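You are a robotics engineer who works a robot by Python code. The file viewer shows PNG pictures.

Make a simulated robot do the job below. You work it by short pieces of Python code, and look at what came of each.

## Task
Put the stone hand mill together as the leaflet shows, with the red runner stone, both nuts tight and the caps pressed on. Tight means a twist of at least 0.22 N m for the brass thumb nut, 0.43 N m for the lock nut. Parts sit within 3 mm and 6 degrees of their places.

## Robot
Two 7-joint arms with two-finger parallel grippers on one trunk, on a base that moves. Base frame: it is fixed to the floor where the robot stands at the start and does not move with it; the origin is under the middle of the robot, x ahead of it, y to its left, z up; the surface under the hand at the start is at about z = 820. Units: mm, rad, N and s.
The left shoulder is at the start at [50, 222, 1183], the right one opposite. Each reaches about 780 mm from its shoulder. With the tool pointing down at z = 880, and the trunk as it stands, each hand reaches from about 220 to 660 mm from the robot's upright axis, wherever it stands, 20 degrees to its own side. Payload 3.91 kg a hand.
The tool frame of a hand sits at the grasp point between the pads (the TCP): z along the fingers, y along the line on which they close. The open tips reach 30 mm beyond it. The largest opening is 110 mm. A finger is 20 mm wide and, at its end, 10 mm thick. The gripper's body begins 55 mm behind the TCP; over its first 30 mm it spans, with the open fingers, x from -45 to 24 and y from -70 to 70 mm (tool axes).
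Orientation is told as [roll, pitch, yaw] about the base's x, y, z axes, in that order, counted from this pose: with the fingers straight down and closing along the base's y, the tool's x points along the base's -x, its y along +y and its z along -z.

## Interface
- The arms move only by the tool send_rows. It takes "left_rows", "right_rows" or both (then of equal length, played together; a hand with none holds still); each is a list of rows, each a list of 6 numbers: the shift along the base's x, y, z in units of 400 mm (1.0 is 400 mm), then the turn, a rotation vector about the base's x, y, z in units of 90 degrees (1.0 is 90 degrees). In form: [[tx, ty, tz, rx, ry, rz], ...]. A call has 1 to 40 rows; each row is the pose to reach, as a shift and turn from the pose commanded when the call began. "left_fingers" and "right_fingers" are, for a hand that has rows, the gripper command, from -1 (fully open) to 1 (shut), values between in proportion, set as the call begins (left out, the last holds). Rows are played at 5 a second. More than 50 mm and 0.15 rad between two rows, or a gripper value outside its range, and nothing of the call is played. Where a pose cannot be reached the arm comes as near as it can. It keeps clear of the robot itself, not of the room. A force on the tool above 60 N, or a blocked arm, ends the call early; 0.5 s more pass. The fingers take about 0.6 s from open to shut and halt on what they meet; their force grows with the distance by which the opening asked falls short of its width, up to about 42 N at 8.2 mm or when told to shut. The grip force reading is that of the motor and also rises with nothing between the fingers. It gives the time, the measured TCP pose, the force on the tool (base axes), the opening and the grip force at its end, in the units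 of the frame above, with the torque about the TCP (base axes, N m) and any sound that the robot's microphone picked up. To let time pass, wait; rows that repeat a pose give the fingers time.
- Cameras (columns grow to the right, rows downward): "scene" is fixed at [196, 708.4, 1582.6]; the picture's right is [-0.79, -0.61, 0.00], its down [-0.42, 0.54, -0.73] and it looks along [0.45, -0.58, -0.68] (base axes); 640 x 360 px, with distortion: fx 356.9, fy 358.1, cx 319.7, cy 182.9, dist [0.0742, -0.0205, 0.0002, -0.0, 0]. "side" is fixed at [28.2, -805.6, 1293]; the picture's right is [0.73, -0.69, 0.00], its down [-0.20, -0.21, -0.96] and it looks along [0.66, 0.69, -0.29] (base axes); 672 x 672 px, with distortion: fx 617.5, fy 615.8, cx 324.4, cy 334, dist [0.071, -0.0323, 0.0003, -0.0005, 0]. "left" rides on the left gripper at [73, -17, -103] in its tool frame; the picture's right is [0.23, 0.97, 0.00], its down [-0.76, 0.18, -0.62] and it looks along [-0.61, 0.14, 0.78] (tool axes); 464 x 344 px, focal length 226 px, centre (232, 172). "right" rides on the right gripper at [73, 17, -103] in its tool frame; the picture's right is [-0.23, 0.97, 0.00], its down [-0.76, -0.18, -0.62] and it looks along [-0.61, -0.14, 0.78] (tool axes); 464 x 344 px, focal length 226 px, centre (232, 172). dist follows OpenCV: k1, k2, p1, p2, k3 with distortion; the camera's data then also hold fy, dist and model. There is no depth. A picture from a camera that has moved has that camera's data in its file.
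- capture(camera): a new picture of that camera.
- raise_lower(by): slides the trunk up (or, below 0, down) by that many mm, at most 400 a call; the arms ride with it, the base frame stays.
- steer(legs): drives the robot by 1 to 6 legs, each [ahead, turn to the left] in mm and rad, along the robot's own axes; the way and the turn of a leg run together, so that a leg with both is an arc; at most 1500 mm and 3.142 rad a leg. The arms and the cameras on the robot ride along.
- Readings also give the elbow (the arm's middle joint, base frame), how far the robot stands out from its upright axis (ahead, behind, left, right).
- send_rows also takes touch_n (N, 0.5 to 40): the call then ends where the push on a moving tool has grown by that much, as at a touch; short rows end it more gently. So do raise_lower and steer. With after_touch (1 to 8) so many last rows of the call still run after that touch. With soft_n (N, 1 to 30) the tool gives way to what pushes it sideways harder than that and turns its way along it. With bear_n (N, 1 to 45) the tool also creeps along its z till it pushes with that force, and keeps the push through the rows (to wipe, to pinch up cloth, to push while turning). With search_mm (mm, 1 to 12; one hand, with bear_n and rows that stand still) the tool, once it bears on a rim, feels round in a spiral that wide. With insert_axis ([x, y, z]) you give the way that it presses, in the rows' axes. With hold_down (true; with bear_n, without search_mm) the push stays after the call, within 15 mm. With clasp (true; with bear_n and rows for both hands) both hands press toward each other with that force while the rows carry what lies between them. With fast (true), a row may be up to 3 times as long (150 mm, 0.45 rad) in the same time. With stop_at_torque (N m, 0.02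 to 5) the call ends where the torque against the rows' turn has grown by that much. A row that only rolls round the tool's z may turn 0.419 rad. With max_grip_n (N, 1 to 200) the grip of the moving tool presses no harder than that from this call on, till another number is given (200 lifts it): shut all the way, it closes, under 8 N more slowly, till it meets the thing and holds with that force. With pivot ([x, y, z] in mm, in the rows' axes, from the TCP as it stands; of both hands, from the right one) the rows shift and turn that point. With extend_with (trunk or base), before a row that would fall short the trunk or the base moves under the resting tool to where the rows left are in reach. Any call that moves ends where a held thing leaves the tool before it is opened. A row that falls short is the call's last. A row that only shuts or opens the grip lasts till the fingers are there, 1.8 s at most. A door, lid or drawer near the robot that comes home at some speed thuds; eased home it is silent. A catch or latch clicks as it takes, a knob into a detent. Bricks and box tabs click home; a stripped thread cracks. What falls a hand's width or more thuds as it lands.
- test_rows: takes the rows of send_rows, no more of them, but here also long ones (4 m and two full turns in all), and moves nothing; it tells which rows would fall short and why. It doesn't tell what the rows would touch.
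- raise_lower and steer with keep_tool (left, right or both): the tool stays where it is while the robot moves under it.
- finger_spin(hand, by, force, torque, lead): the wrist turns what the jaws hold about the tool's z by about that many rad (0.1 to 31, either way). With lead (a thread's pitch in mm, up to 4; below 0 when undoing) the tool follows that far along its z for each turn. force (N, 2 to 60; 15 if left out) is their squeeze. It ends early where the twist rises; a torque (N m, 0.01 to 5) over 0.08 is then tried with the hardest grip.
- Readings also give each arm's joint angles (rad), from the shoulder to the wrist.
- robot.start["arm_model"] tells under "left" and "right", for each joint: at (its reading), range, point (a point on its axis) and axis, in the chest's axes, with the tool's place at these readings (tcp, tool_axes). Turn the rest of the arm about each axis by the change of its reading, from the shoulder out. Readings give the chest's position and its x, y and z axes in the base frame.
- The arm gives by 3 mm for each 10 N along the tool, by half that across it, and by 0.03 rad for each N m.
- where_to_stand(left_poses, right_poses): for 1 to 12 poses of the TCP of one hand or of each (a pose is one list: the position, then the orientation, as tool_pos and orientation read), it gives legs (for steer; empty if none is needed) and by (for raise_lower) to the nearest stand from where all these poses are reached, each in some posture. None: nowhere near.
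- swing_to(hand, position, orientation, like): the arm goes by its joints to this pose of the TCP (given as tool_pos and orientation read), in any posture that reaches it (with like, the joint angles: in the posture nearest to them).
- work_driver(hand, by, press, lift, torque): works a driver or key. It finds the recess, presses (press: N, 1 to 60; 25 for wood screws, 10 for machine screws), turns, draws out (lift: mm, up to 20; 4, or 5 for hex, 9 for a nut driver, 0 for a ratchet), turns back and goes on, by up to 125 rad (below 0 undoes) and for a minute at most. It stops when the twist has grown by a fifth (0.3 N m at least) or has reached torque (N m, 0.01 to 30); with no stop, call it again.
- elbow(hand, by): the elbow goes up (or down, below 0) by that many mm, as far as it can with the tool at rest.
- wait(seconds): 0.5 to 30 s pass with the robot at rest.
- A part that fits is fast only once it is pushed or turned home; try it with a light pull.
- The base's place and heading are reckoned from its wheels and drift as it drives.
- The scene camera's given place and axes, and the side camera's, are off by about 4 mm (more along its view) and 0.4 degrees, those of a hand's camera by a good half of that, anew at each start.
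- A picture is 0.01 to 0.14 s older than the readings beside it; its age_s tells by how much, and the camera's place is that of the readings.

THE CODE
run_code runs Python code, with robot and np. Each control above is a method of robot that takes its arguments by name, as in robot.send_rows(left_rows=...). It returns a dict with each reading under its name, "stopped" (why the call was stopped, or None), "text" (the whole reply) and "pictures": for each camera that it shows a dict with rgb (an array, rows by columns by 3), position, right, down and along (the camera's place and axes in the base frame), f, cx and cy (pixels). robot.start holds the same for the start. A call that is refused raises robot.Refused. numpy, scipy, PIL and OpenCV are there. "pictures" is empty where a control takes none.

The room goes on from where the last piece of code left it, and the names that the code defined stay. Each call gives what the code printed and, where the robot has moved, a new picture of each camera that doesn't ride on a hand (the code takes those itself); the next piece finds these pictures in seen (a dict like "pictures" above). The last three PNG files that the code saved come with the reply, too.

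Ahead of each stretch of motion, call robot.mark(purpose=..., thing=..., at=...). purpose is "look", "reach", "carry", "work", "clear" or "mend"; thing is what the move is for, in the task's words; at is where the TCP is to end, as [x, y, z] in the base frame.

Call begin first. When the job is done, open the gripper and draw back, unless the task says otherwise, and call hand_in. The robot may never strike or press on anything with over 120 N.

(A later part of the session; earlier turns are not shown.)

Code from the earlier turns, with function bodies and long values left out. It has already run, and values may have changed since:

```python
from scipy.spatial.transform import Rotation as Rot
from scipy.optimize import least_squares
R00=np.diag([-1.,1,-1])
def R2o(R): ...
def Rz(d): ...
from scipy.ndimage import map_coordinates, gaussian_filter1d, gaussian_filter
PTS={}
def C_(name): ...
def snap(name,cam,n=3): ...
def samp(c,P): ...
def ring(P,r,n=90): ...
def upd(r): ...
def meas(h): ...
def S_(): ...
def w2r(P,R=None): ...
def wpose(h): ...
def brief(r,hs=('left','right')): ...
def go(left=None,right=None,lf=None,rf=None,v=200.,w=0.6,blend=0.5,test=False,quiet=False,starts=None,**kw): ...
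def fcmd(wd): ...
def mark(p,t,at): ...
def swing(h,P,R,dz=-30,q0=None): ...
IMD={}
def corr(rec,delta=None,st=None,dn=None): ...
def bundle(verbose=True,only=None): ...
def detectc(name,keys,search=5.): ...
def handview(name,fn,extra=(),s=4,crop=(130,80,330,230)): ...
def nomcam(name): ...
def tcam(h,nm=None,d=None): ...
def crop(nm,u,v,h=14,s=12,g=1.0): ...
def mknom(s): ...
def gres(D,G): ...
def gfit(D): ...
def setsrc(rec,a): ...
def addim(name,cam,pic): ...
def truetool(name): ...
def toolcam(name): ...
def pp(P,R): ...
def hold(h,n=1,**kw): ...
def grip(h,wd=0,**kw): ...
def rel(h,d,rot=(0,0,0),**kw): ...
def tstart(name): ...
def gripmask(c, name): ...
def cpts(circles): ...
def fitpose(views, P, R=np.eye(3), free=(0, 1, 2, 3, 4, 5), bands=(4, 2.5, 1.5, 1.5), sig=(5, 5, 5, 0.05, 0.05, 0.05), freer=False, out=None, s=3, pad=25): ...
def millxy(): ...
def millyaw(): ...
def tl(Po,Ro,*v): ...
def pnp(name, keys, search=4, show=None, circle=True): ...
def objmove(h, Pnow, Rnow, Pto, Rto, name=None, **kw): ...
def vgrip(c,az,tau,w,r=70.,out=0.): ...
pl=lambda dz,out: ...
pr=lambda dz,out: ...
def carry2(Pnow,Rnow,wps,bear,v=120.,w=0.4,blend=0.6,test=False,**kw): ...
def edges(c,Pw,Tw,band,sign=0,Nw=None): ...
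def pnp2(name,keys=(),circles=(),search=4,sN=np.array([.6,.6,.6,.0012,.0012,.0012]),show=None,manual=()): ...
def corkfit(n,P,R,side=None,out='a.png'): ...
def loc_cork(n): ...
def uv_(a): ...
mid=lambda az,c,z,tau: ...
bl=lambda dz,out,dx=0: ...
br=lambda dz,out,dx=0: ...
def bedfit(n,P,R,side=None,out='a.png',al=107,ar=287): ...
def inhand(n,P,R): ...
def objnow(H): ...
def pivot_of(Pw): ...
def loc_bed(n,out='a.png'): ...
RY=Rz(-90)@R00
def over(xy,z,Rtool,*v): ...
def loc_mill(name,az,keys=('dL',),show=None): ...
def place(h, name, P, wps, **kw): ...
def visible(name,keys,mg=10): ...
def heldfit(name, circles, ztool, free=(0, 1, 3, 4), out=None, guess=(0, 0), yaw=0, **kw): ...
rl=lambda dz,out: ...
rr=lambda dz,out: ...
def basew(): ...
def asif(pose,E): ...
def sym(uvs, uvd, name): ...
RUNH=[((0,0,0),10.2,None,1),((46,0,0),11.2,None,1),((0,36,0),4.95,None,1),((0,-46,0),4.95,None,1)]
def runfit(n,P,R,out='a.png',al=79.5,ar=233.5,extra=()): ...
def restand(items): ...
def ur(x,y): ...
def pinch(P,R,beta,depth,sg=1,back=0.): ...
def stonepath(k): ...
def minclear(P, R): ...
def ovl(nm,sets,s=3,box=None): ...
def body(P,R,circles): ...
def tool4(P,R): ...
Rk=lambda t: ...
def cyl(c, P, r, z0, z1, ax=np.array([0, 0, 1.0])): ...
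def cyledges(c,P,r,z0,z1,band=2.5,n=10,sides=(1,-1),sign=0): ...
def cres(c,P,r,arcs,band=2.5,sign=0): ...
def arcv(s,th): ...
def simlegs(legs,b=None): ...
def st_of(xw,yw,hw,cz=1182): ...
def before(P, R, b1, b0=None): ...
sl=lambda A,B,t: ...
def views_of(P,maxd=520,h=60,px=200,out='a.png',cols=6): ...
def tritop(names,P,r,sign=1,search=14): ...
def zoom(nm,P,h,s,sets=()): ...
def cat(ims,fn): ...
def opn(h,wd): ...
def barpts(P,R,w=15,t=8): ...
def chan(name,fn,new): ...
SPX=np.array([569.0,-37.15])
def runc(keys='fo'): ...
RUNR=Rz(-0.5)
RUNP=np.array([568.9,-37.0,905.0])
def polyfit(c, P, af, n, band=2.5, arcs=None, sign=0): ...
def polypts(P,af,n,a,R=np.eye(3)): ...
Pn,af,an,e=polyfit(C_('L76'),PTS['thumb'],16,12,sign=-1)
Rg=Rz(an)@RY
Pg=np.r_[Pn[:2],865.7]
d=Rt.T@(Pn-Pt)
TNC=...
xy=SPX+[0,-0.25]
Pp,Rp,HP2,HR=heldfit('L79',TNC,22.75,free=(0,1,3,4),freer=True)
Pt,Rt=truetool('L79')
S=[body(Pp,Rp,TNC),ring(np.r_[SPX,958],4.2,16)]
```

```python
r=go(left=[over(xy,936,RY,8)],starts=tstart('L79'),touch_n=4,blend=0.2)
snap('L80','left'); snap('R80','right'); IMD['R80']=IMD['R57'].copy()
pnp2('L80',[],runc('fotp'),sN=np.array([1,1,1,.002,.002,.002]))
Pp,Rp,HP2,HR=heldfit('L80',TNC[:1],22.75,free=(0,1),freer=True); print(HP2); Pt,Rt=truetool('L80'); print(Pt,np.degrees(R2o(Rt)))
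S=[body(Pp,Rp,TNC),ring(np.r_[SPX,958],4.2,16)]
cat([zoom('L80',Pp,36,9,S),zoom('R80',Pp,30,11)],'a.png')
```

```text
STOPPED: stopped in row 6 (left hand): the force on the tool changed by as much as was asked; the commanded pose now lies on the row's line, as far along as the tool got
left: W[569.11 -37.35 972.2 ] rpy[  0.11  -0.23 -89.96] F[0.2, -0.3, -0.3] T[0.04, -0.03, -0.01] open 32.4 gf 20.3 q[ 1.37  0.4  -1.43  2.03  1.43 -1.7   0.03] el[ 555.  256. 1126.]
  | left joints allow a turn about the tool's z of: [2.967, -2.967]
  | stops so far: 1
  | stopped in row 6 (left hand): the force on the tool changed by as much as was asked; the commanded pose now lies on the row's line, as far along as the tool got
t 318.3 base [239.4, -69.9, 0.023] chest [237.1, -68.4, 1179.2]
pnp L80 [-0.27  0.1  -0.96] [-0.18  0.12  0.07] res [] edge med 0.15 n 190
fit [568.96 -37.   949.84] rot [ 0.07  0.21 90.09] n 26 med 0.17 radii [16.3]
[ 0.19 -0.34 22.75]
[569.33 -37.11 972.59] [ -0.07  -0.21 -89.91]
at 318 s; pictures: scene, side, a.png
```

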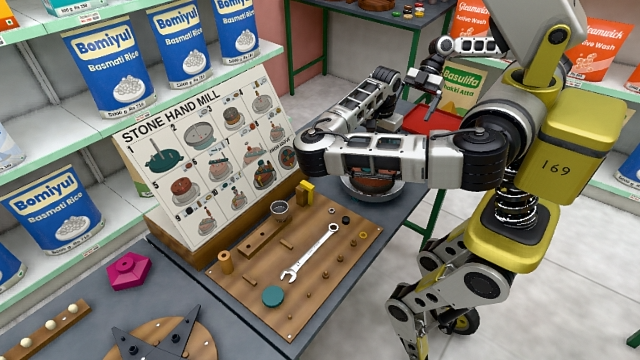

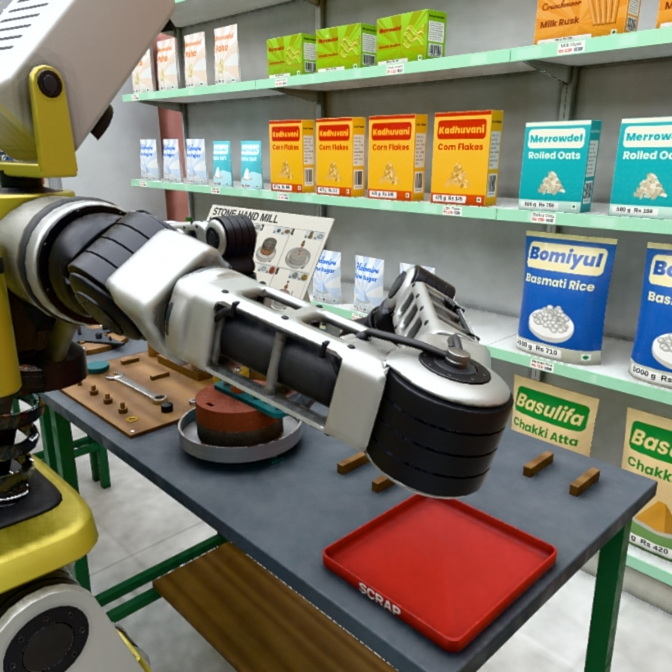

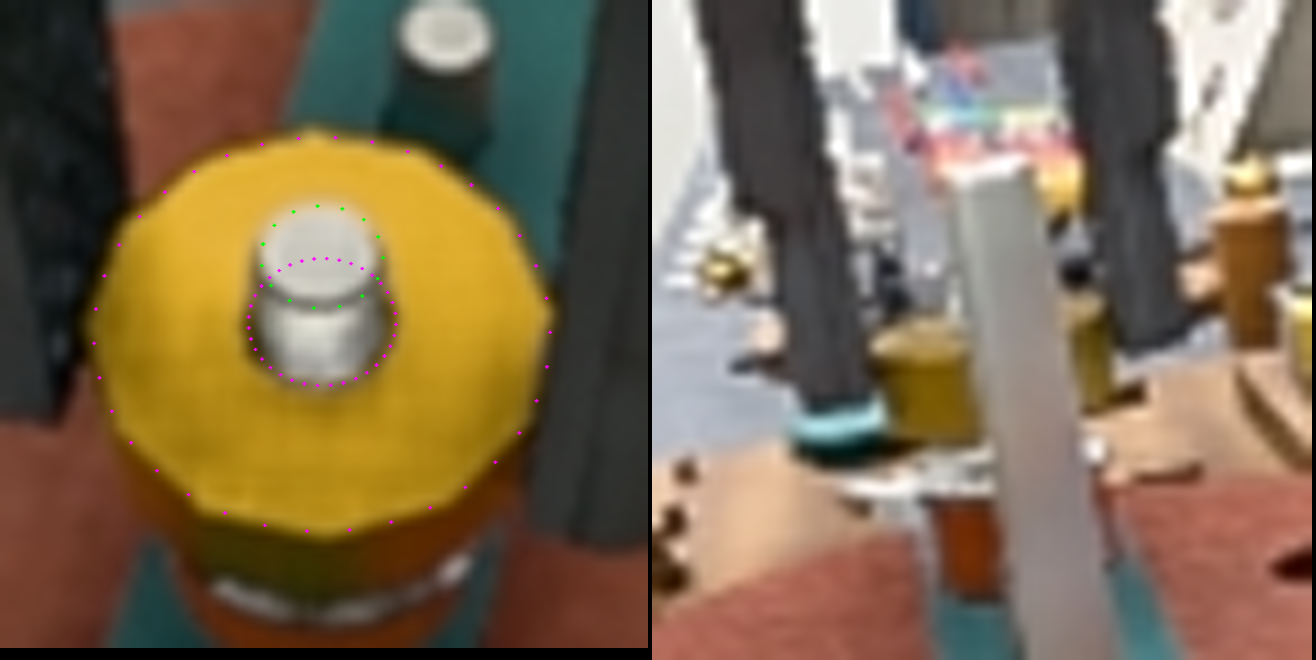

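```python
P0,R0=wpose('left'); mark('work','brass thumb nut',P0+[0,0,-1])
ang=[0.0,0.25,0.6,1.0,1.4,1.8,2.2,2.5,2.65]
rows=[[0,0,0,0,0,-a/(np.pi/2)] for a in ang]
r=upd(robot.send_rows(left_rows=rows,bear_n=4,stop_at_torque=0.15)); brief(r,['left'])
snap('L81','left'); snap('R81','right'); IMD['R81']=IMD['R57'].copy()
Pp,Rp,HP2,HR=heldfit('L81',TNC[:1],22.75,free=(0,1),freer=True); print(HP2)
S=[body(Pp,Rp,TNC),ring(np.r_[SPX,958],4.2,16)]
cat([zoom('L81',Pp,70,4.6,S),zoom('R81',Pp,30,11)],'a.png')
```

```text
left: W[568.31 -37.13 971.6 ] rpy[  0.    -0.23 117.91] F[-0.7, 0.7, 3.3] T[-0.02, 0.0, -0.01] open 32.4 gf 20.8 q[ 1.44  0.4  -1.5   2.02  1.48 -1.64 -2.62] el[ 561.  259. 1143.]
  | left joints allow a turn about the tool's z of: [0.349, -5.585]
  | stops so far: 1
t 320.9 base [239.4, -69.9, 0.023] chest [236.9, -68.4, 1179.2]
fit [569.31 -37.71 949.03] rot [ -0.08   0.31 -62.03] n 25 med 0.13 radii [16.33]
[ 0.03 -0.07 22.75]
at 321 s; pictures: scene, side, a.png
```

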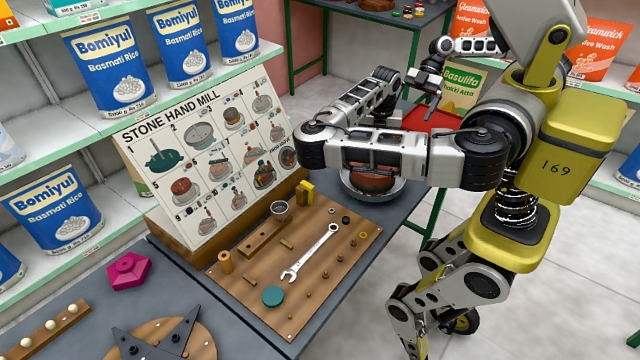

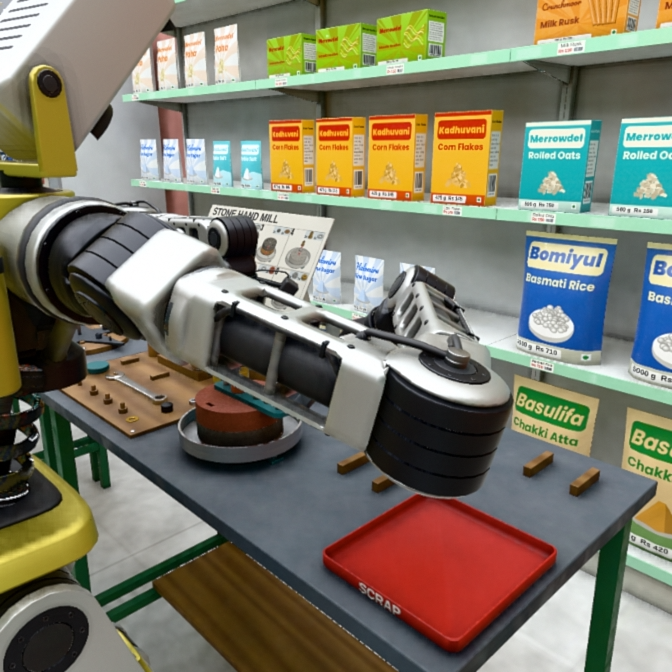

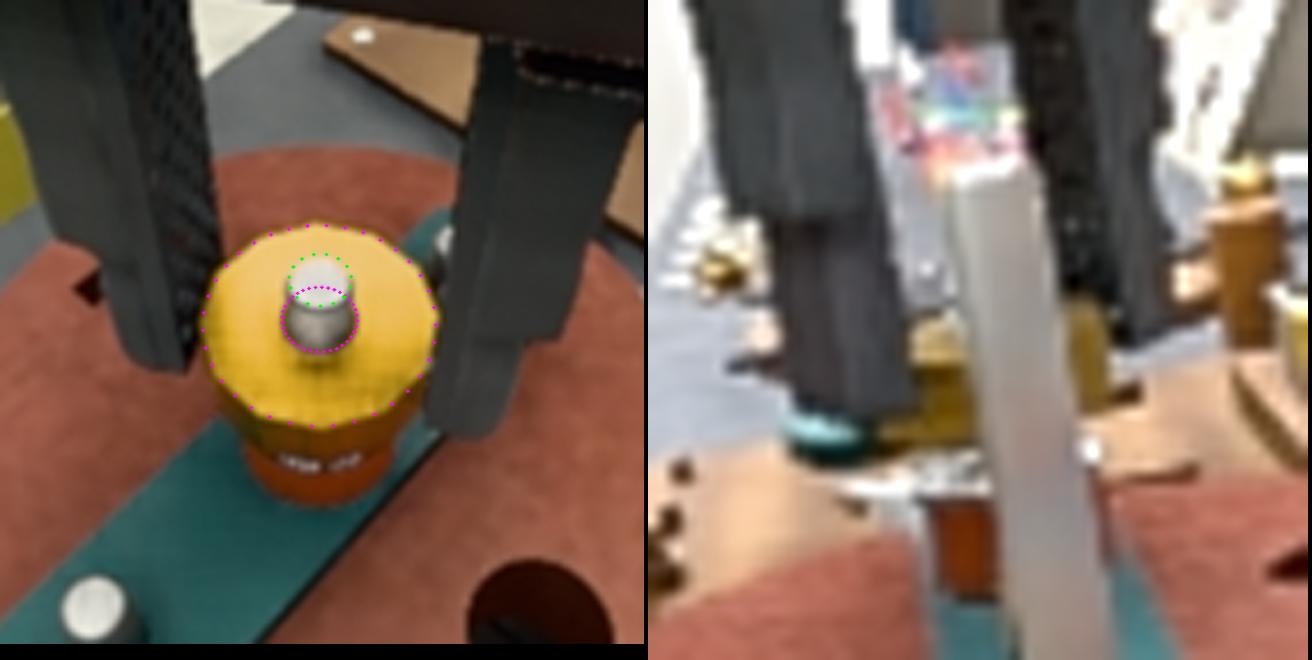

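```python
P0,R0=wpose('left'); mark('work','brass thumb nut',P0+[0,0,-7.4])
r=upd(robot.finger_spin(hand='left',by=31,force=15,torque=0.3,lead=1.5)); brief(r,['left'])
snap('L82','left'); snap('R82','right'); IMD['R82']=IMD['R57'].copy()
Pp,Rp,HP2,HR=heldfit('L82',TNC[:1],22.75,free=(0,1),freer=True); print(HP2)
S=[body(Pp,Rp,TNC),ring(np.r_[SPX,958],4.2,16)]
cat([zoom('L82',Pp,70,4.6,S),zoom('R82',Pp,30,11)],'a.png')
```

```text
left: W[569.51 -37.65 968.6 ] rpy[ -0.52  -0.86 117.16] F[0.6, 0.5, 0.3] T[-0.03, -0.03, -0.02] open 50.5 gf 0.0 q[ 1.34  0.38 -1.41  2.02  1.4  -1.74 -2.64] el[ 559.  254. 1120.]
  | left_mean force: [0.03, 0.05, -0.2]
  | right_mean force: [0.15, 0.16, 0.08]
  | stops so far: 1
  | fingers rolled: 15.708
  | strokes: 6
t 379.1 base [239.4, -69.9, 0.023] chest [237.1, -68.4, 1179.2]
fit [570.87 -38.13 945.76] rot [  0.51   0.92 -62.77] n 36 med 0.13 radii [16.32]
[ 0.6  -0.14 22.74]
at 379 s; pictures: scene, side, a.png
```

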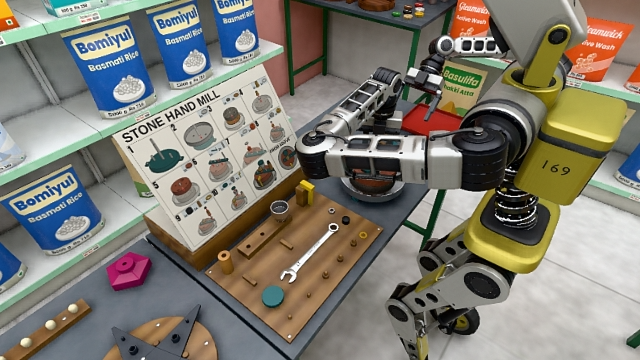

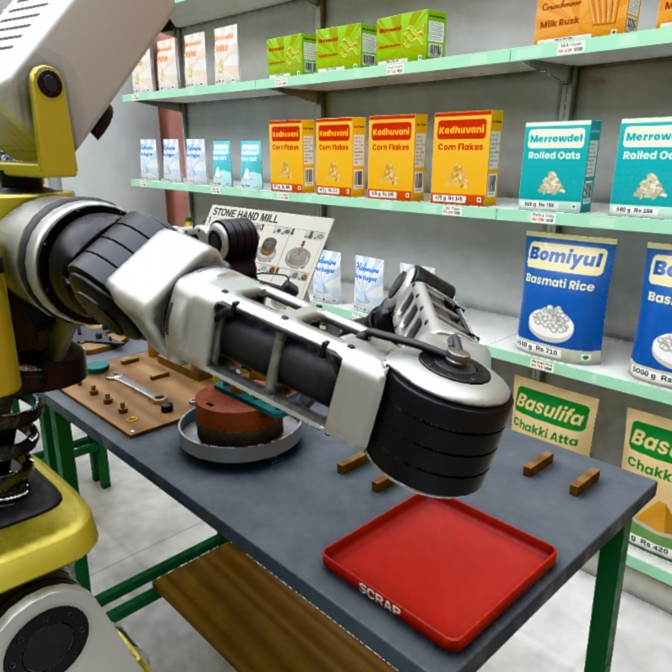

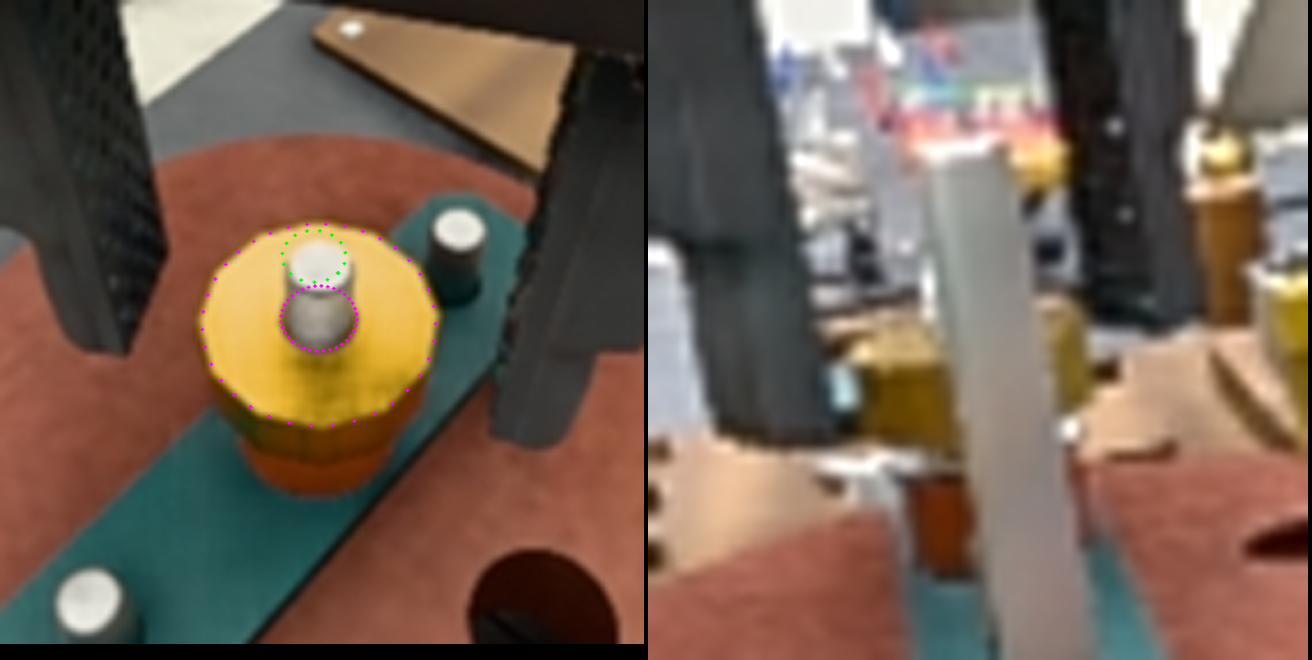

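```python
def rollrows(P1,yaw1,total,lead_rows=1,step=0.40,dz=0.):
    # first row: level and centre at the present yaw; then roll about the upright by total (rad, + = anticlockwise from above)
    p0,r0=meas('left'); p1,r1=w2r(P1,Rz(yaw1)@R00); n=int(np.ceil(abs(total)/step))+1
    w=np.ones(n); w[0]=w[-1]=0.5; a=np.r_[np.zeros(lead_rows),np.cumsum(w)/w.sum()*total]
    return [[float(v) for v in np.r_[(p1+[0,0,dz*x/total]-p0)/400,Rot.from_matrix(Rz(np.degrees(x))@r1@r0.T).as_rotvec()/(np.pi/2)]] for x in a]
def yawnow(): return np.degrees(R2o(wpose('left')[1])[2])
NC=np.array([568.75,-37.25]); z=968.4
mark('work','brass thumb nut',np.r_[NC,z-1.2])
r=upd(robot.send_rows(left_rows=rollrows(np.r_[NC,z],yawnow(),5.2),left_fingers=fcmd(42))); brief(r,['left'])
r=grip('left',0,max_grip_n=13)
r=upd(robot.send_rows(left_rows=rollrows(np.r_[NC,z],yawnow(),-5.2,lead_rows=0,dz=-1.24),stop_at_torque=0.12)); brief(r,['left'])
snap('L83','left'); snap('R83','right'); IMD['R83']=IMD['R57'].copy()
Pp,Rp,HP2,HR=heldfit('L83',TNC[:1],22.75,free=(0,1),freer=True); print(HP2)
S=[body(Pp,Rp,TNC),ring(np.r_[SPX,958],4.2,16)]
cat([zoom('L83',Pp,70,4.6,S),zoom('R83',Pp,30,11)],'a.png')
```

```text
left: W[567.21 -37.51 967.6 ] rpy[ 0.23 -0.11 55.45] F[-0.6, 0.3, 0.9] T[0.0, -0.03, 0.02] open 42.5 gf 0.0 q[ 1.33  0.39 -1.41  2.03  1.4  -1.73  2.57] el[ 552.  258. 1116.]
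  | left joints allow a turn about the tool's z of: [5.585, -0.524]
  | stops so far: 1
t 382.5 base [239.4, -69.9, 0.023] chest [237.1, -68.4, 1179.7]
left: W[568.6  -38.04 968.3 ] rpy[ 0.    0.34 55.4 ] F[1.5, -1.6, -0.1] T[-0.07, -0.05, -0.02] open 32.8 gf 12.1 q[ 1.33  0.39 -1.4   2.03  1.4  -1.73  2.56] el[ 556.  259. 1116.]
  | left_mean force: [0.9, -0.87, 0.06]
  | right_mean force: [0.09, -0.14, 0.06]
  | left joints allow a turn about the tool's z of: [5.585, -0.524]
  | stops so far: 1
t 383.8 base [239.4, -69.9, 0.023] chest [237.3, -68.6, 1179.7]
left: W[569.09 -38.65 967.1 ] rpy[  0.17   0.29 117.33] F[3.3, -4.7, -0.7] T[-0.16, -0.11, 0.04] open 32.7 gf 11.4 q[ 1.49  0.41 -1.57  2.03  1.49 -1.57 -2.62] el[ 560.  265. 1160.]
  | left joints allow a turn about the tool's z of: [0.349, -5.585]
  | stops so far: 1
t 386.9 base [239.4, -69.9, 0.023] chest [237.4, -68.7, 1179.4]
fit [569.47 -38.17 944.44] rot [ -0.21  -0.26 -62.63] n 26 med 0.11 radii [16.34]
[-0.22 -0.2  22.75]
at 387 s; pictures: scene, side, a.png
```

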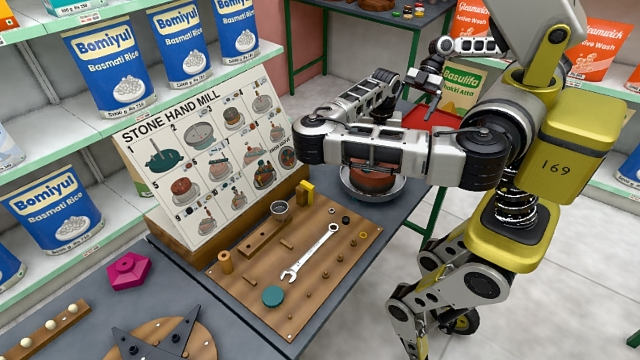

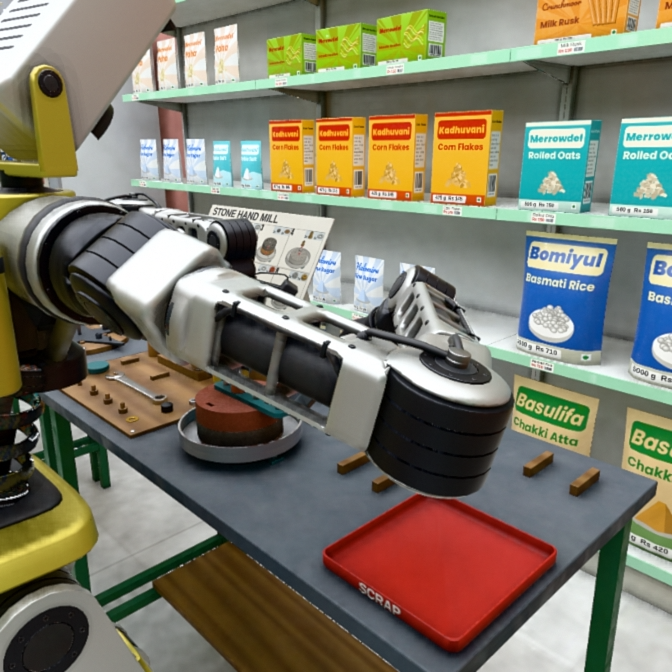

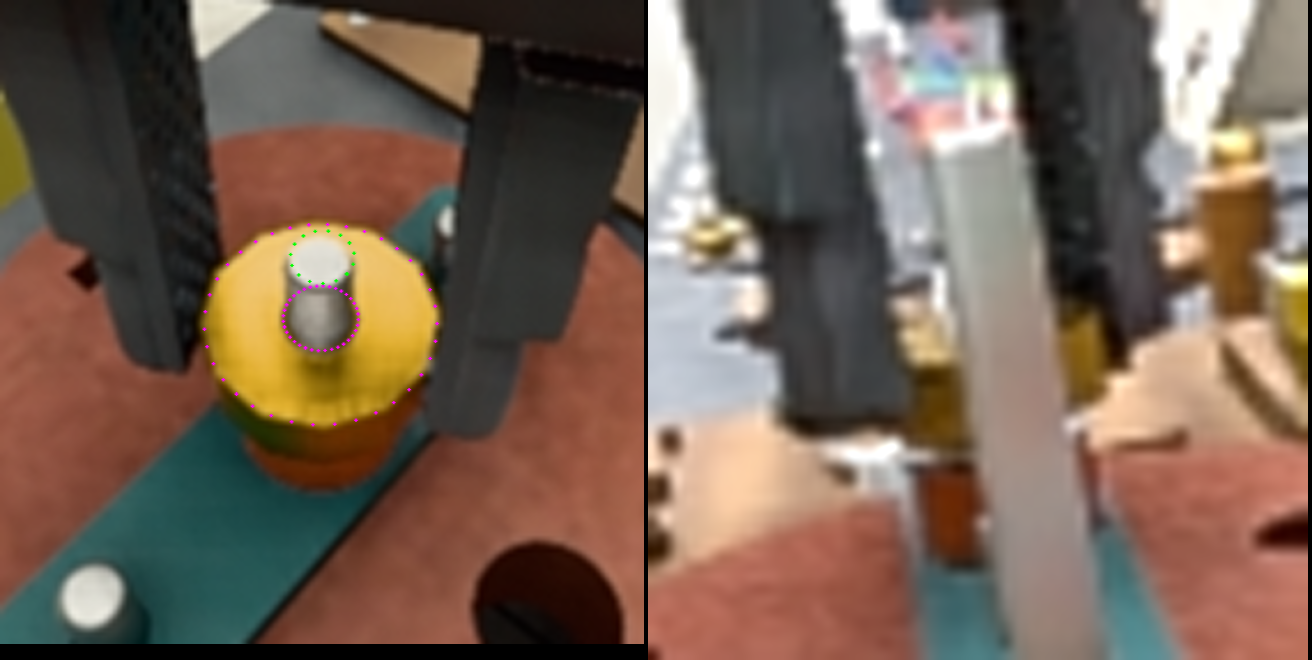

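```python
def stack(nt): return [np.vstack([ring(np.r_[SPX,nt],16.3,40),ring(np.r_[SPX,nt-10],16.3,40)]),ring(np.r_[SPX,928.9],14,40),np.vstack([ring(np.r_[SPX,927.2],13,40),ring(np.r_[SPX,913.2],13,40)])]
cat([zoom('R79',(569,-37,935),18,12,stack(954.5)),zoom('R80',(569,-37,935),18,12,stack(949.8)),zoom('R83',(569,-37,935),18,12,stack(944.2))],'a.png')
cat([zoom(n,(569,-37,935),18,12) for n in('R79','R80','R83')],'b.png')
snap('sd83','side',8)
cat([zoom('sd83',(569,-37,935),25,12,stack(944.2)),zoom('sd83',(569,-37,935),25,12)],'c.png')
```

```text
at 387 s; pictures: a.png, b.png, c.png
```

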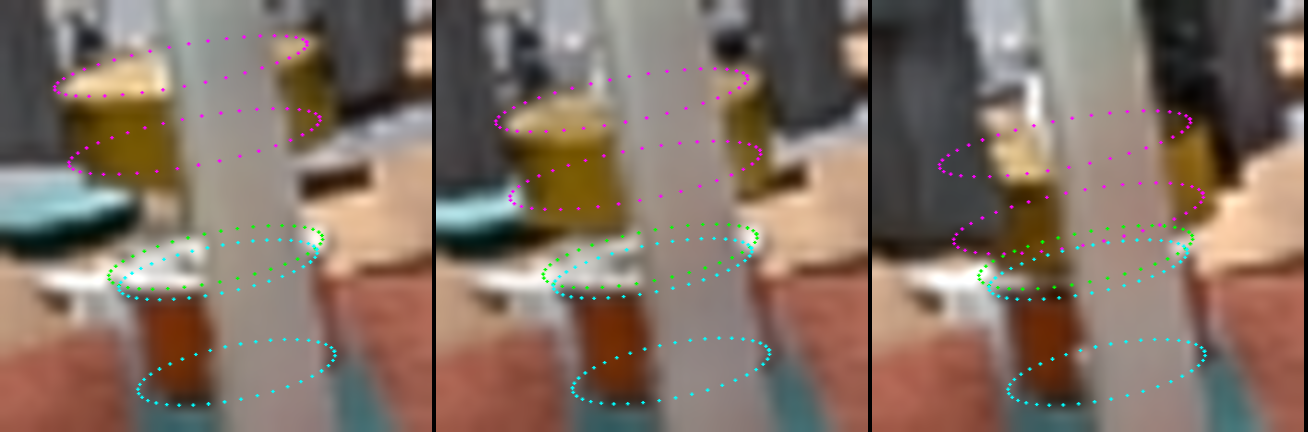

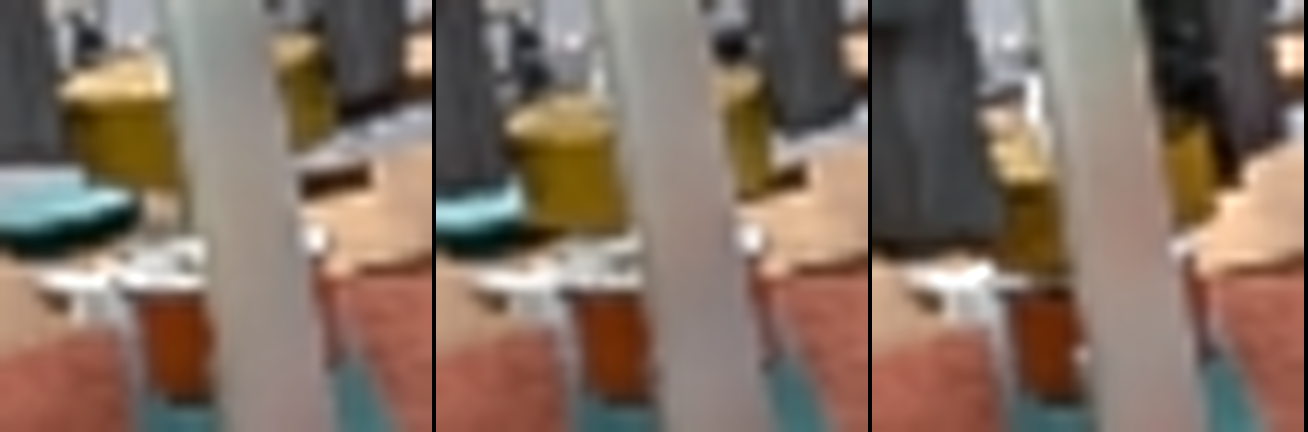

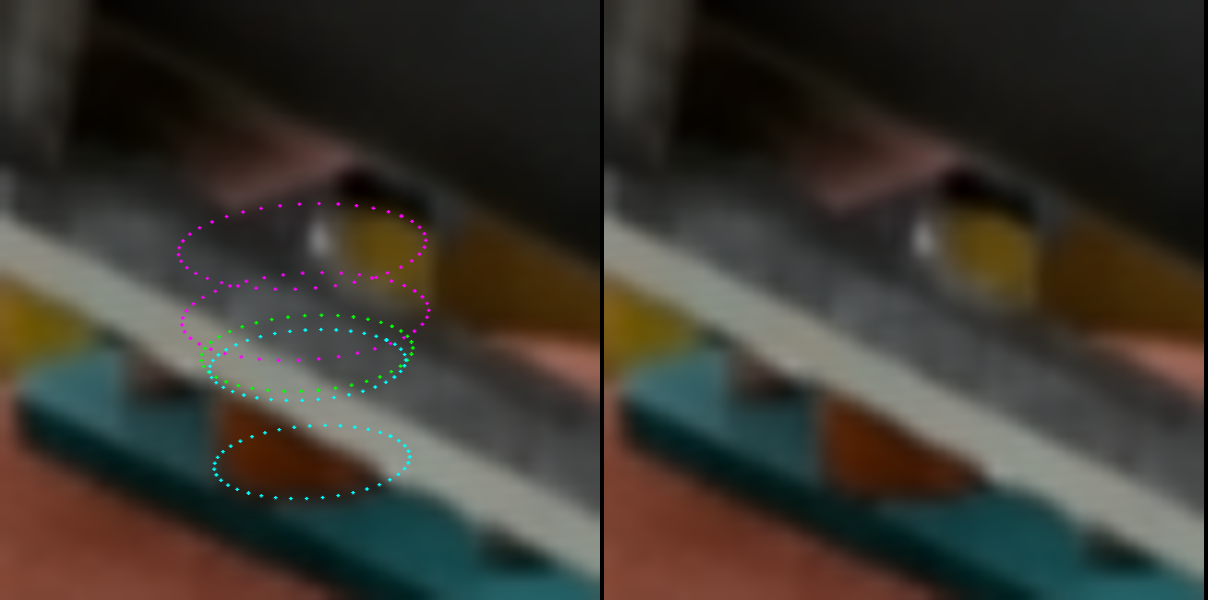

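```python
def rr(angs,shift=(0,0,0),pitch=0.):
    s=S_()[0].T@np.array(shift,float)
    return [[float(s[0]/400),float(s[1]/400),float((s[2]+pitch*a/2/np.pi)/400),0,0,float(a/(np.pi/2))] for a in angs]
def ramp(total,step=0.4):
    n=int(np.ceil(abs(total)/step))+1; w=np.ones(n); w[0]=w[-1]=0.5; return list(np.cumsum(w)/w.sum()*total)
P0,_=wpose('left'); mark('work','brass thumb nut',P0+[0,0,-1.2])
r=upd(robot.send_rows(left_rows=rr([0,0]+ramp(5.2),(0.7,-1.0,0)),left_fingers=fcmd(42))); brief(r,['left'])
r=grip('left',0,max_grip_n=13)
r=upd(robot.send_rows(left_rows=rr([-a for a in [.2,.6,1,1.4,1.8,2.2,2.6,3,3.4,3.7,4,4.2,4.4,4.6,4.8,5,5.2]],pitch=1.5),stop_at_torque=0.1)); brief(r,['left'])
snap('L84','left'); snap('R84','right'); IMD['R84']=IMD['R57'].copy()
cat([zoom('L84',(569,-37,940),70,4.6),zoom('R84',(569,-37,935),18,16)],'a.png')
```

```text
left: W[569.09 -38.45 967.4 ] rpy[ 0.23 -0.23 55.22] F[0.0, 0.4, -0.3] T[-0.02, 0.0, 0.01] open 41.6 gf 0.2 q[ 1.33  0.39 -1.42  2.02  1.4  -1.73  2.56] el[ 551.  258. 1117.]
  | left joints allow a turn about the tool's z of: [5.585, -0.524]
  | stops so far: 1
t 390.4 base [239.4, -69.9, 0.023] chest [237.5, -69.1, 1182.6]
left: W[568.89 -38.44 967.6 ] rpy[ 0.23 -0.23 55.34] F[0.4, 0.5, 0.2] T[0.01, 0.05, 0.01] open 33.1 gf 11.2 q[ 1.33  0.39 -1.42  2.02  1.4  -1.73  2.56] el[ 551.  258. 1117.]
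  | left_mean force: [-0.09, 0.24, -0.25]
  | right_mean force: [-0.05, -0.11, 0.0]
  | left joints allow a turn about the tool's z of: [5.585, -0.524]
  | stops so far: 1
t 391.6 base [239.4, -69.9, 0.023] chest [237.4, -69.1, 1182.6]
STOPPED: stopped in row 4 (left hand): the torque grew by the amount asked; the commanded pose is now the measured one
left: W[568.79 -38.44 967.4 ] rpy[ 0.29 -0.23  7.55] F[0.8, -0.2, -0.3] T[0.01, 0.04, -0.04] open 32.7 gf 10.8 q[ 1.36  0.39 -1.44  2.03  1.41 -1.7   1.74] el[ 557.  258. 1123.]
  | left joints allow a turn about the tool's z of: [4.712, -1.222]
  | stops so far: 1
  | stopped in row 4 (left hand): the torque grew by the amount asked; the commanded pose is now the measured one
t 393.1 base [239.4, -69.9, 0.023] chest [237.4, -69.1, 1182.6]
at 393 s; pictures: scene, side, a.png
```

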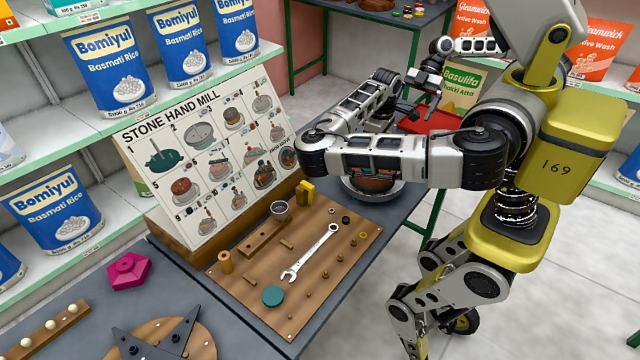

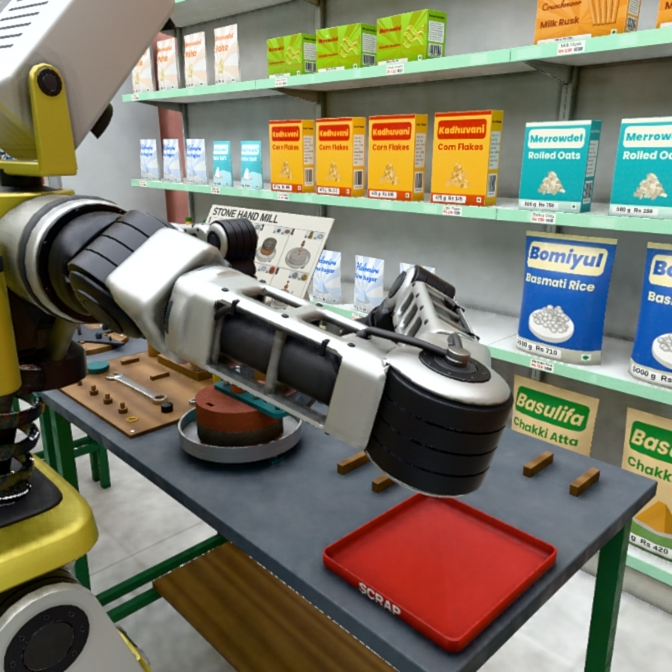

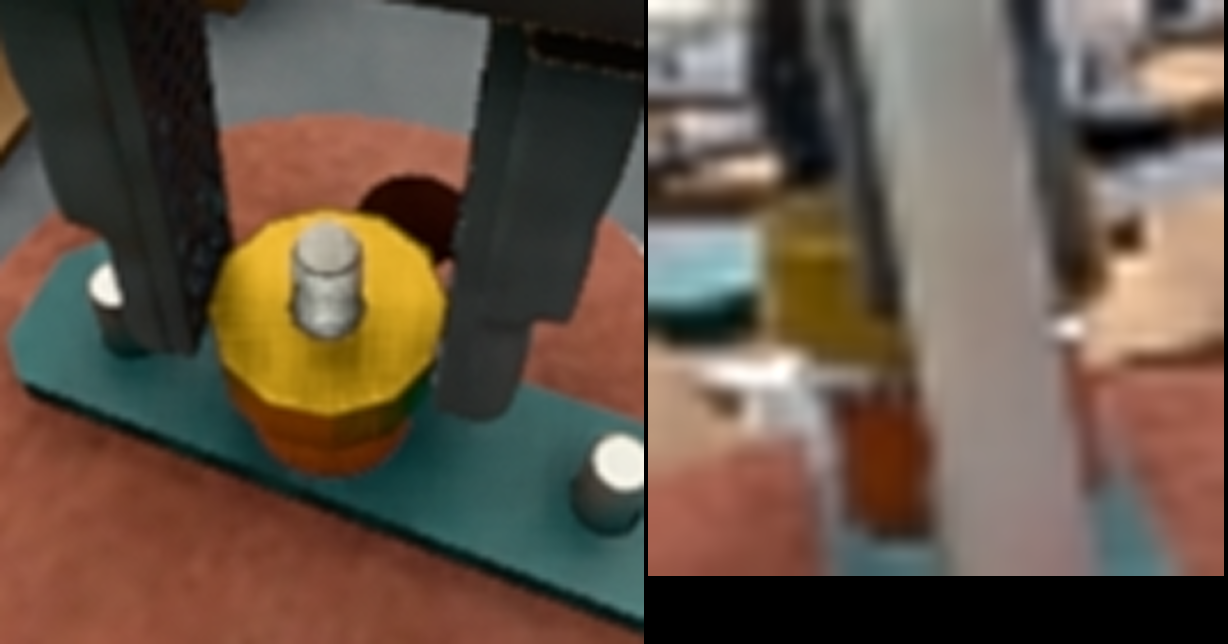

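```python
P0,_=wpose('left'); mark('work','brass thumb nut',P0+[0,0,-1.8])
r=upd(robot.finger_spin(hand='left',by=14,force=15,torque=0.3,lead=1.5)); brief(r,['left'])
snap('L85','left'); snap('R85','right'); IMD['R85']=IMD['R57'].copy()
cat([zoom('L85',(569,-37,940),70,4.6),zoom('R85',(569,-37,935),18,16)],'a.png')
```

```text
STOPPED: the twist at the wrist rose to the torque asked for
left: W[568.89 -38.74 966.1 ] rpy[  -0.17   -0.06 -141.36] F[-0.3, 0.9, -0.4] T[0.0, 0.0, -0.01] open 50.6 gf 0.2 q[ 1.35  0.39 -1.43  2.02  1.41 -1.71 -0.87] el[ 557.  255. 1120.]
  | left_mean force: [-0.17, 0.22, -0.1]
  | right_mean force: [-0.04, 0.06, -0.25]
  | stops so far: 1
  | fingers rolled: 5.742
  | strokes: 4
  | stopped: the twist at the wrist rose to the torque asked for
t 420.6 base [239.4, -69.9, 0.023] chest [237.4, -69.1, 1182.6]
at 421 s; pictures: scene, side, a.png
```

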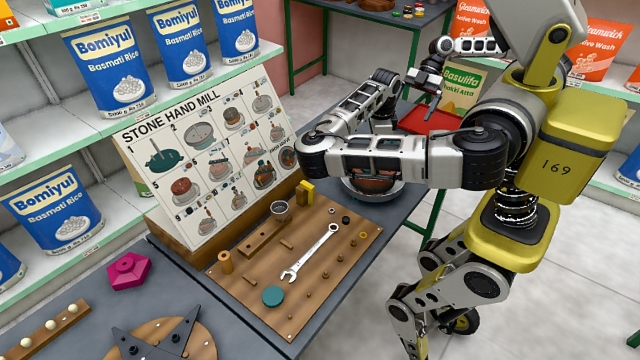

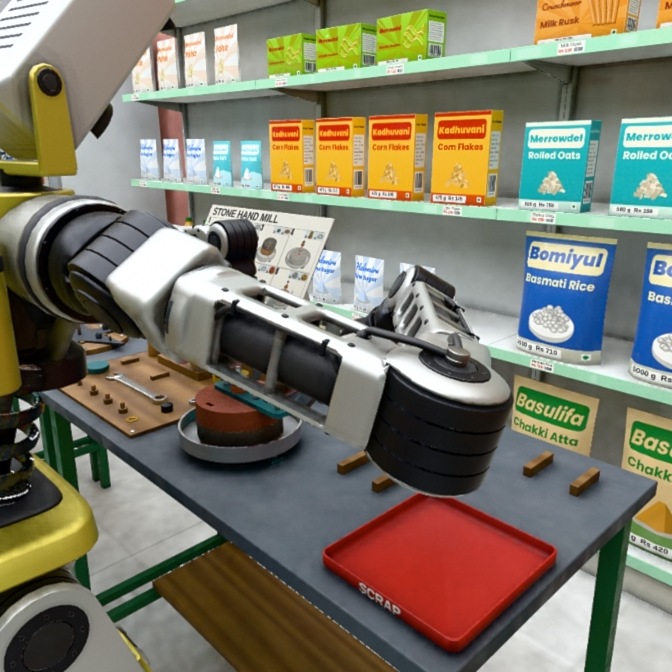

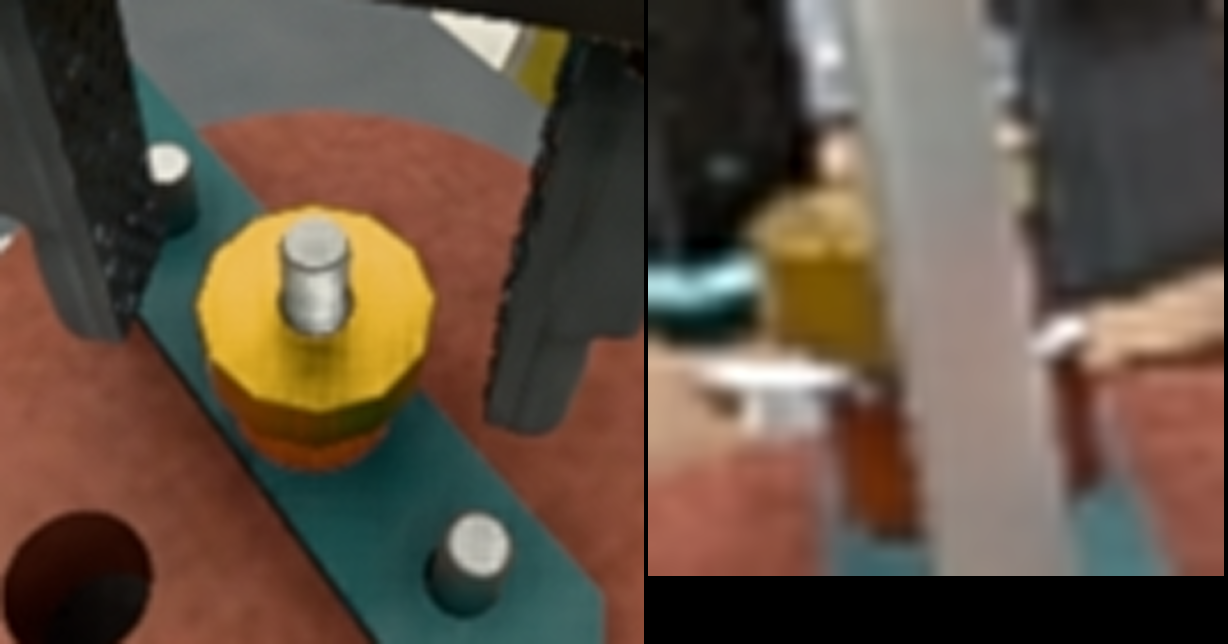

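```python
def runall(): return [(RUNP,70.15,[(-75,75),(105,255)],0),(RUNP+RUNR@np.array([46,0,0]),11.35,None,1),(RUNP+RUNR@np.array([0,36,22.8]),4.1,None,-1),(RUNP+RUNR@np.array([0,-46,22.8]),4.1,None,-1),(np.r_[SPX,958],4.2,None,0)]
for nm in('L80','L82','L84','L85'):
    IMD.pop(nm,None); pnp2(nm,[],runall(),sN=np.array([1,1,1,.003,.003,.003]))
    c=C_(nm); z0={'L80':949.8,'L82':945.4,'L84':944,'L85':942.5}[nm]
    Pn_,af_,an_,e=polyfit(c,np.r_[SPX,z0],16,12,band=2,arcs=None if nm in('L82','L85') else [(np.degrees(np.arctan2(*(c['position'][:2]-SPX)[::-1]))+a,np.degrees(np.arctan2(*(c['position'][:2]-SPX)[::-1]))+b) for a,b in((-60,60),(120,240))])
    d=Pn_-c['position']; t=((SPX-c['position'][:2])@d[:2])/(d[:2]@d[:2]); print(nm,Pn_,round(af_,2),round(an_,1),round(e,2),'-> z on axis',(c['position']+t*d).round(2),'af',round(af_*t,2))
Pq,Rq=fitpose([('L85',[RUNH[1],((0,0,0),70,[(-75,75),(105,255)],0),((0,36,22.8),4.1,None,-1),((0,-46,22.8),4.1,None,-1)])],RUNP,RUNR,free=(0,1,2,5),bands=(2,1.5,1.2))
zt=(c['position']+t*d)[2]
S=[polypts(np.r_[SPX,zt],af_*t,12,an_),polypts(np.r_[SPX,zt-12],af_*t,12,an_),ring(np.r_[SPX,913.2],13,30)]
cat([zoom('L85',(569,-37,935),40,9,S),zoom('R85',(569,-37,935),18,16,S+[ring(np.r_[SPX,928.9],14,30)])],'a.png')
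```

```text
pnp L80 [-0.83 -0.32 -0.76] [-0.09 -0.06 -0.02] res [] edge med 0.24 n 215
L80 [568.9  -36.84 949.8 ] 16.16 0.3 0.07 -> z on axis [568.98 -37.15 949.28] af 16.23
pnp L82 [0.43 0.53 0.97] [-0.05 -0.18  0.13] res [] edge med 0.28 n 226
L82 [569.71 -38.04 945.4 ] 16.18 27.6 0.06 -> z on axis [568.98 -37.17 943.57] af 16.41
pnp L84 [ 1.16 -0.56 -0.65] [0.06 0.02 0.3 ] res [] edge med 0.21 n 174
L84 [568.3  -37.72 944.  ] 16.19 8.0 0.1 -> z on axis [569.1 -37.4 942.6] af 16.37
pnp L85 [-1.35 -0.93 -0.7 ] [ 0.05 -0.5   0.42] res [] edge med 0.28 n 208
L85 [569.24 -37.37 942.5 ] 16.23 9.3 0.07 -> z on axis [569.26 -37.35 942.56] af 16.22
fit [568.81 -36.86 904.97] rot [ 0.    0.   -0.86] n 173 med 0.19
at 421 s; pictures: a.png
```

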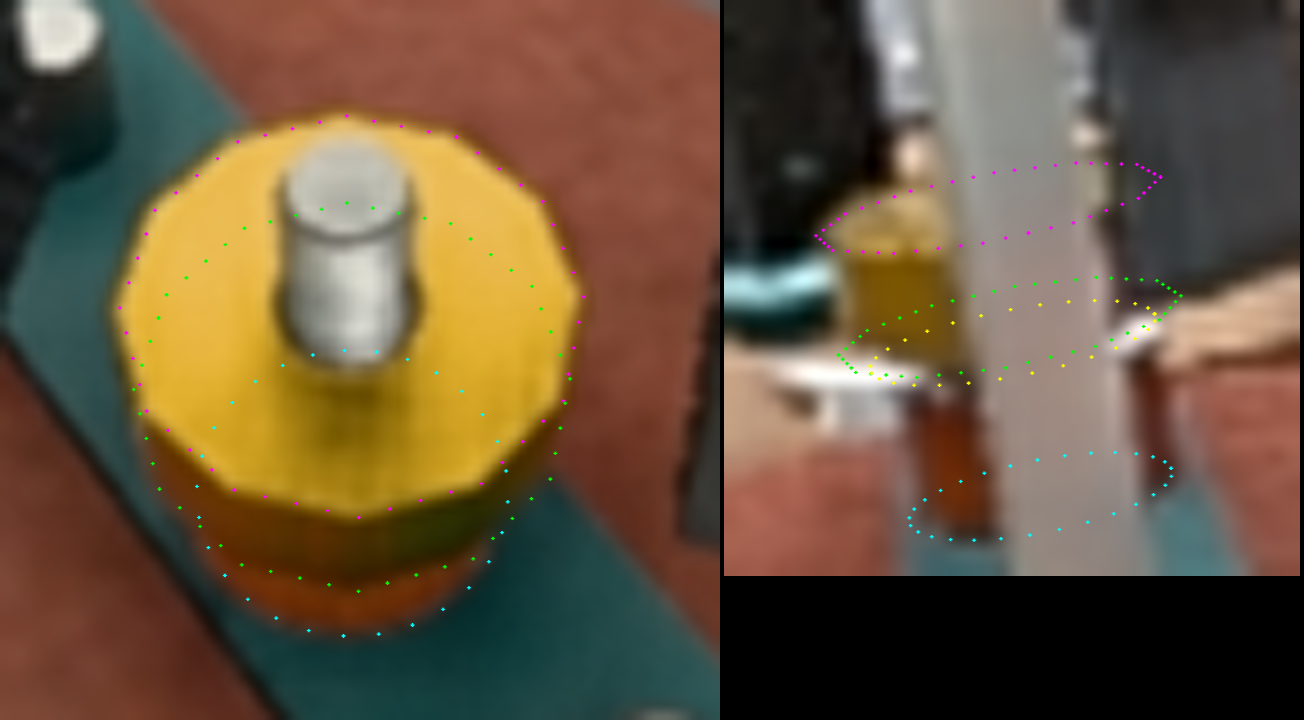

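```python
for nm in('R50','l8','R49'):
    try: print(nm,polyfit(C_(nm),PTS['nut'],8.5,6,band=2,sign=-1))
    except Exception as e: print(nm,e)
L=views_of(PTS['nut'],h=18,px=160,cols=8,out='b.png',maxd=330)
for nm in L: print(nm,polyfit(C_(nm),PTS['nut'],8.5,6,band=2,sign=-1))
```

```text
R50 (array([591.33, 139.99, 835.93]), np.float64(8.754079678052317), np.float64(50.44863879321204), np.float64(0.2239068621667215))
l8 (array([591.7 , 140.58, 835.93]), np.float64(8.512893122497662), np.float64(59.35490170784946), np.float64(0.17613926104923738))
R49 (array([592.12, 138.91, 835.93]), np.float64(8.852367857461918), np.float64(3.939503451818767), np.float64(0.21824159873095805))
l7 [ 497.   45. 1104.] 300 True
l8 [ 495.   44. 1100.] 297 True
l9 [ 496.   45. 1009.] 220 True
l10 [495.  44. 978.] 196 False
l27 [ 716.   36. 1112.] 320 True
l29 [ 724.   33. 1003.] 239 True
r29 [ 415.  -65. 1006.] 320 True
l39 [581. 265. 999.] 206 True
L84 [ 497.  -66. 1070.] 326 True
l7 (array([591.59, 140.65, 835.93]), np.float64(8.593579663795328), np.float64(57.94893765369027), np.float64(0.10820660938393001))
l8 (array([591.7 , 140.58, 835.93]), np.float64(8.512893122497662), np.float64(59.35490170784946), np.float64(0.17613926104923738))
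l9 (array([591.8 , 140.75, 835.93]), np.float64(8.437744389203855), np.float64(0.038481674687211864), np.float64(0.1432408175498585))
l10 (array([591.09, 140.77, 835.93]), np.float64(8.44143982311504), np.float64(0.09076547914285271), np.float64(0.10923601474315614))
l27 (array([591.73, 140.4 , 835.93]), np.float64(8.433862507422306), np.float64(59.04336677398469), np.float64(0.10807112556211962))
l29 (array([591.74, 140.13, 835.93]), np.float64(8.46904825236943), np.float64(58.565282261020464), np.float64(0.10094728643743878))
r29 (array([591.24, 139.86, 835.93]), np.float64(8.371378755582036), np.float64(1.9866370424661426), np.float64(0.17301827804469294))
l39 (array([591.65, 141.61, 835.93]), np.float64(8.467817797335668), np.float64(58.6525394871723), np.float64(0.12568358357730602))
L84 (array([590.6 , 139.5 , 835.93]), np.float64(8.568384233814031), np.float64(56.9516854795534), np.float64(0.16549525728227987))
at 421 s; pictures: b.png
```

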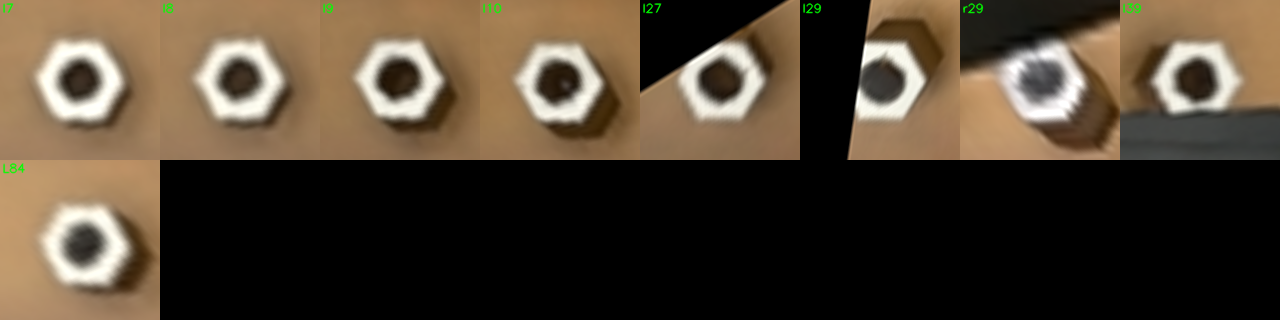

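```python
P0,R0=wpose('left'); Rg=Rz(-1)@RY; Pg=np.r_[591.7,140.6,860.0]
mark('reach','lock nut',Pg)
wl=[(P0+[0,0,18],R0,100),(P0+[0,5,34],Rz(8)@R0,150),((580,50,992),Rz(32)@R0,200),(Pg+[0,-12,65],Rg,200),(Pg+[0,0,34],Rg,150),(Pg+[0,0,19],Rg,80)]
r=go(left=wl,blend=0.4,lf=fcmd(44),w=0.72)
snap('L86','left'); snap('R86','right'); IMD['R86']=IMD['R57'].copy()
Pn,af,an,e=polyfit(C_('L86'),PTS['nut'],8.5,6,band=3,sign=-1); Pn,af,an,e=polyfit(C_('L86'),Pn,8.5,6,band=2,sign=-1); print(Pn,af,an,e)
Pt,Rt=truetool('L86'); print(Pt,'in tool',Rt.T@(Pn-Pt),np.degrees(R2o(Rt)))
_=handview('L86','a.png',[(polypts(Pn,af,6,an),(0,255,0)),(polypts(Pn-[0,0,8],af,6,an),(0,255,255))],crop=(110,0,350,230))
cat([zoom('R86',(569,-37,935),18,16)],'c.png')
```

```text
left: W[592.37 140.68 878.4 ] rpy[ -0.11   0.06 -90.88] F[0.2, -0.3, -0.3] T[-0.03, 0.01, 0.0] open 44.2 gf 0.1 q[ 1.14  0.98 -1.48  2.08  1.24 -1.46 -0.48] el[ 439.  394. 1107.]
  | left joints allow a turn about the tool's z of: [2.443, -3.491]
  | stops so far: 1
t 423.5 base [239.4, -69.9, 0.023] chest [236.3, -68.8, 1181.7]
[592.69 140.71 835.93] 8.37337054987915 58.88717589680973 0.08909040337660823
[593.27 142.07 879.01] in tool [-1.38 -0.48 43.08] [ -0.1    0.01 -90.8 ]
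at 423 s; pictures: scene, side, a.png, c.png
```

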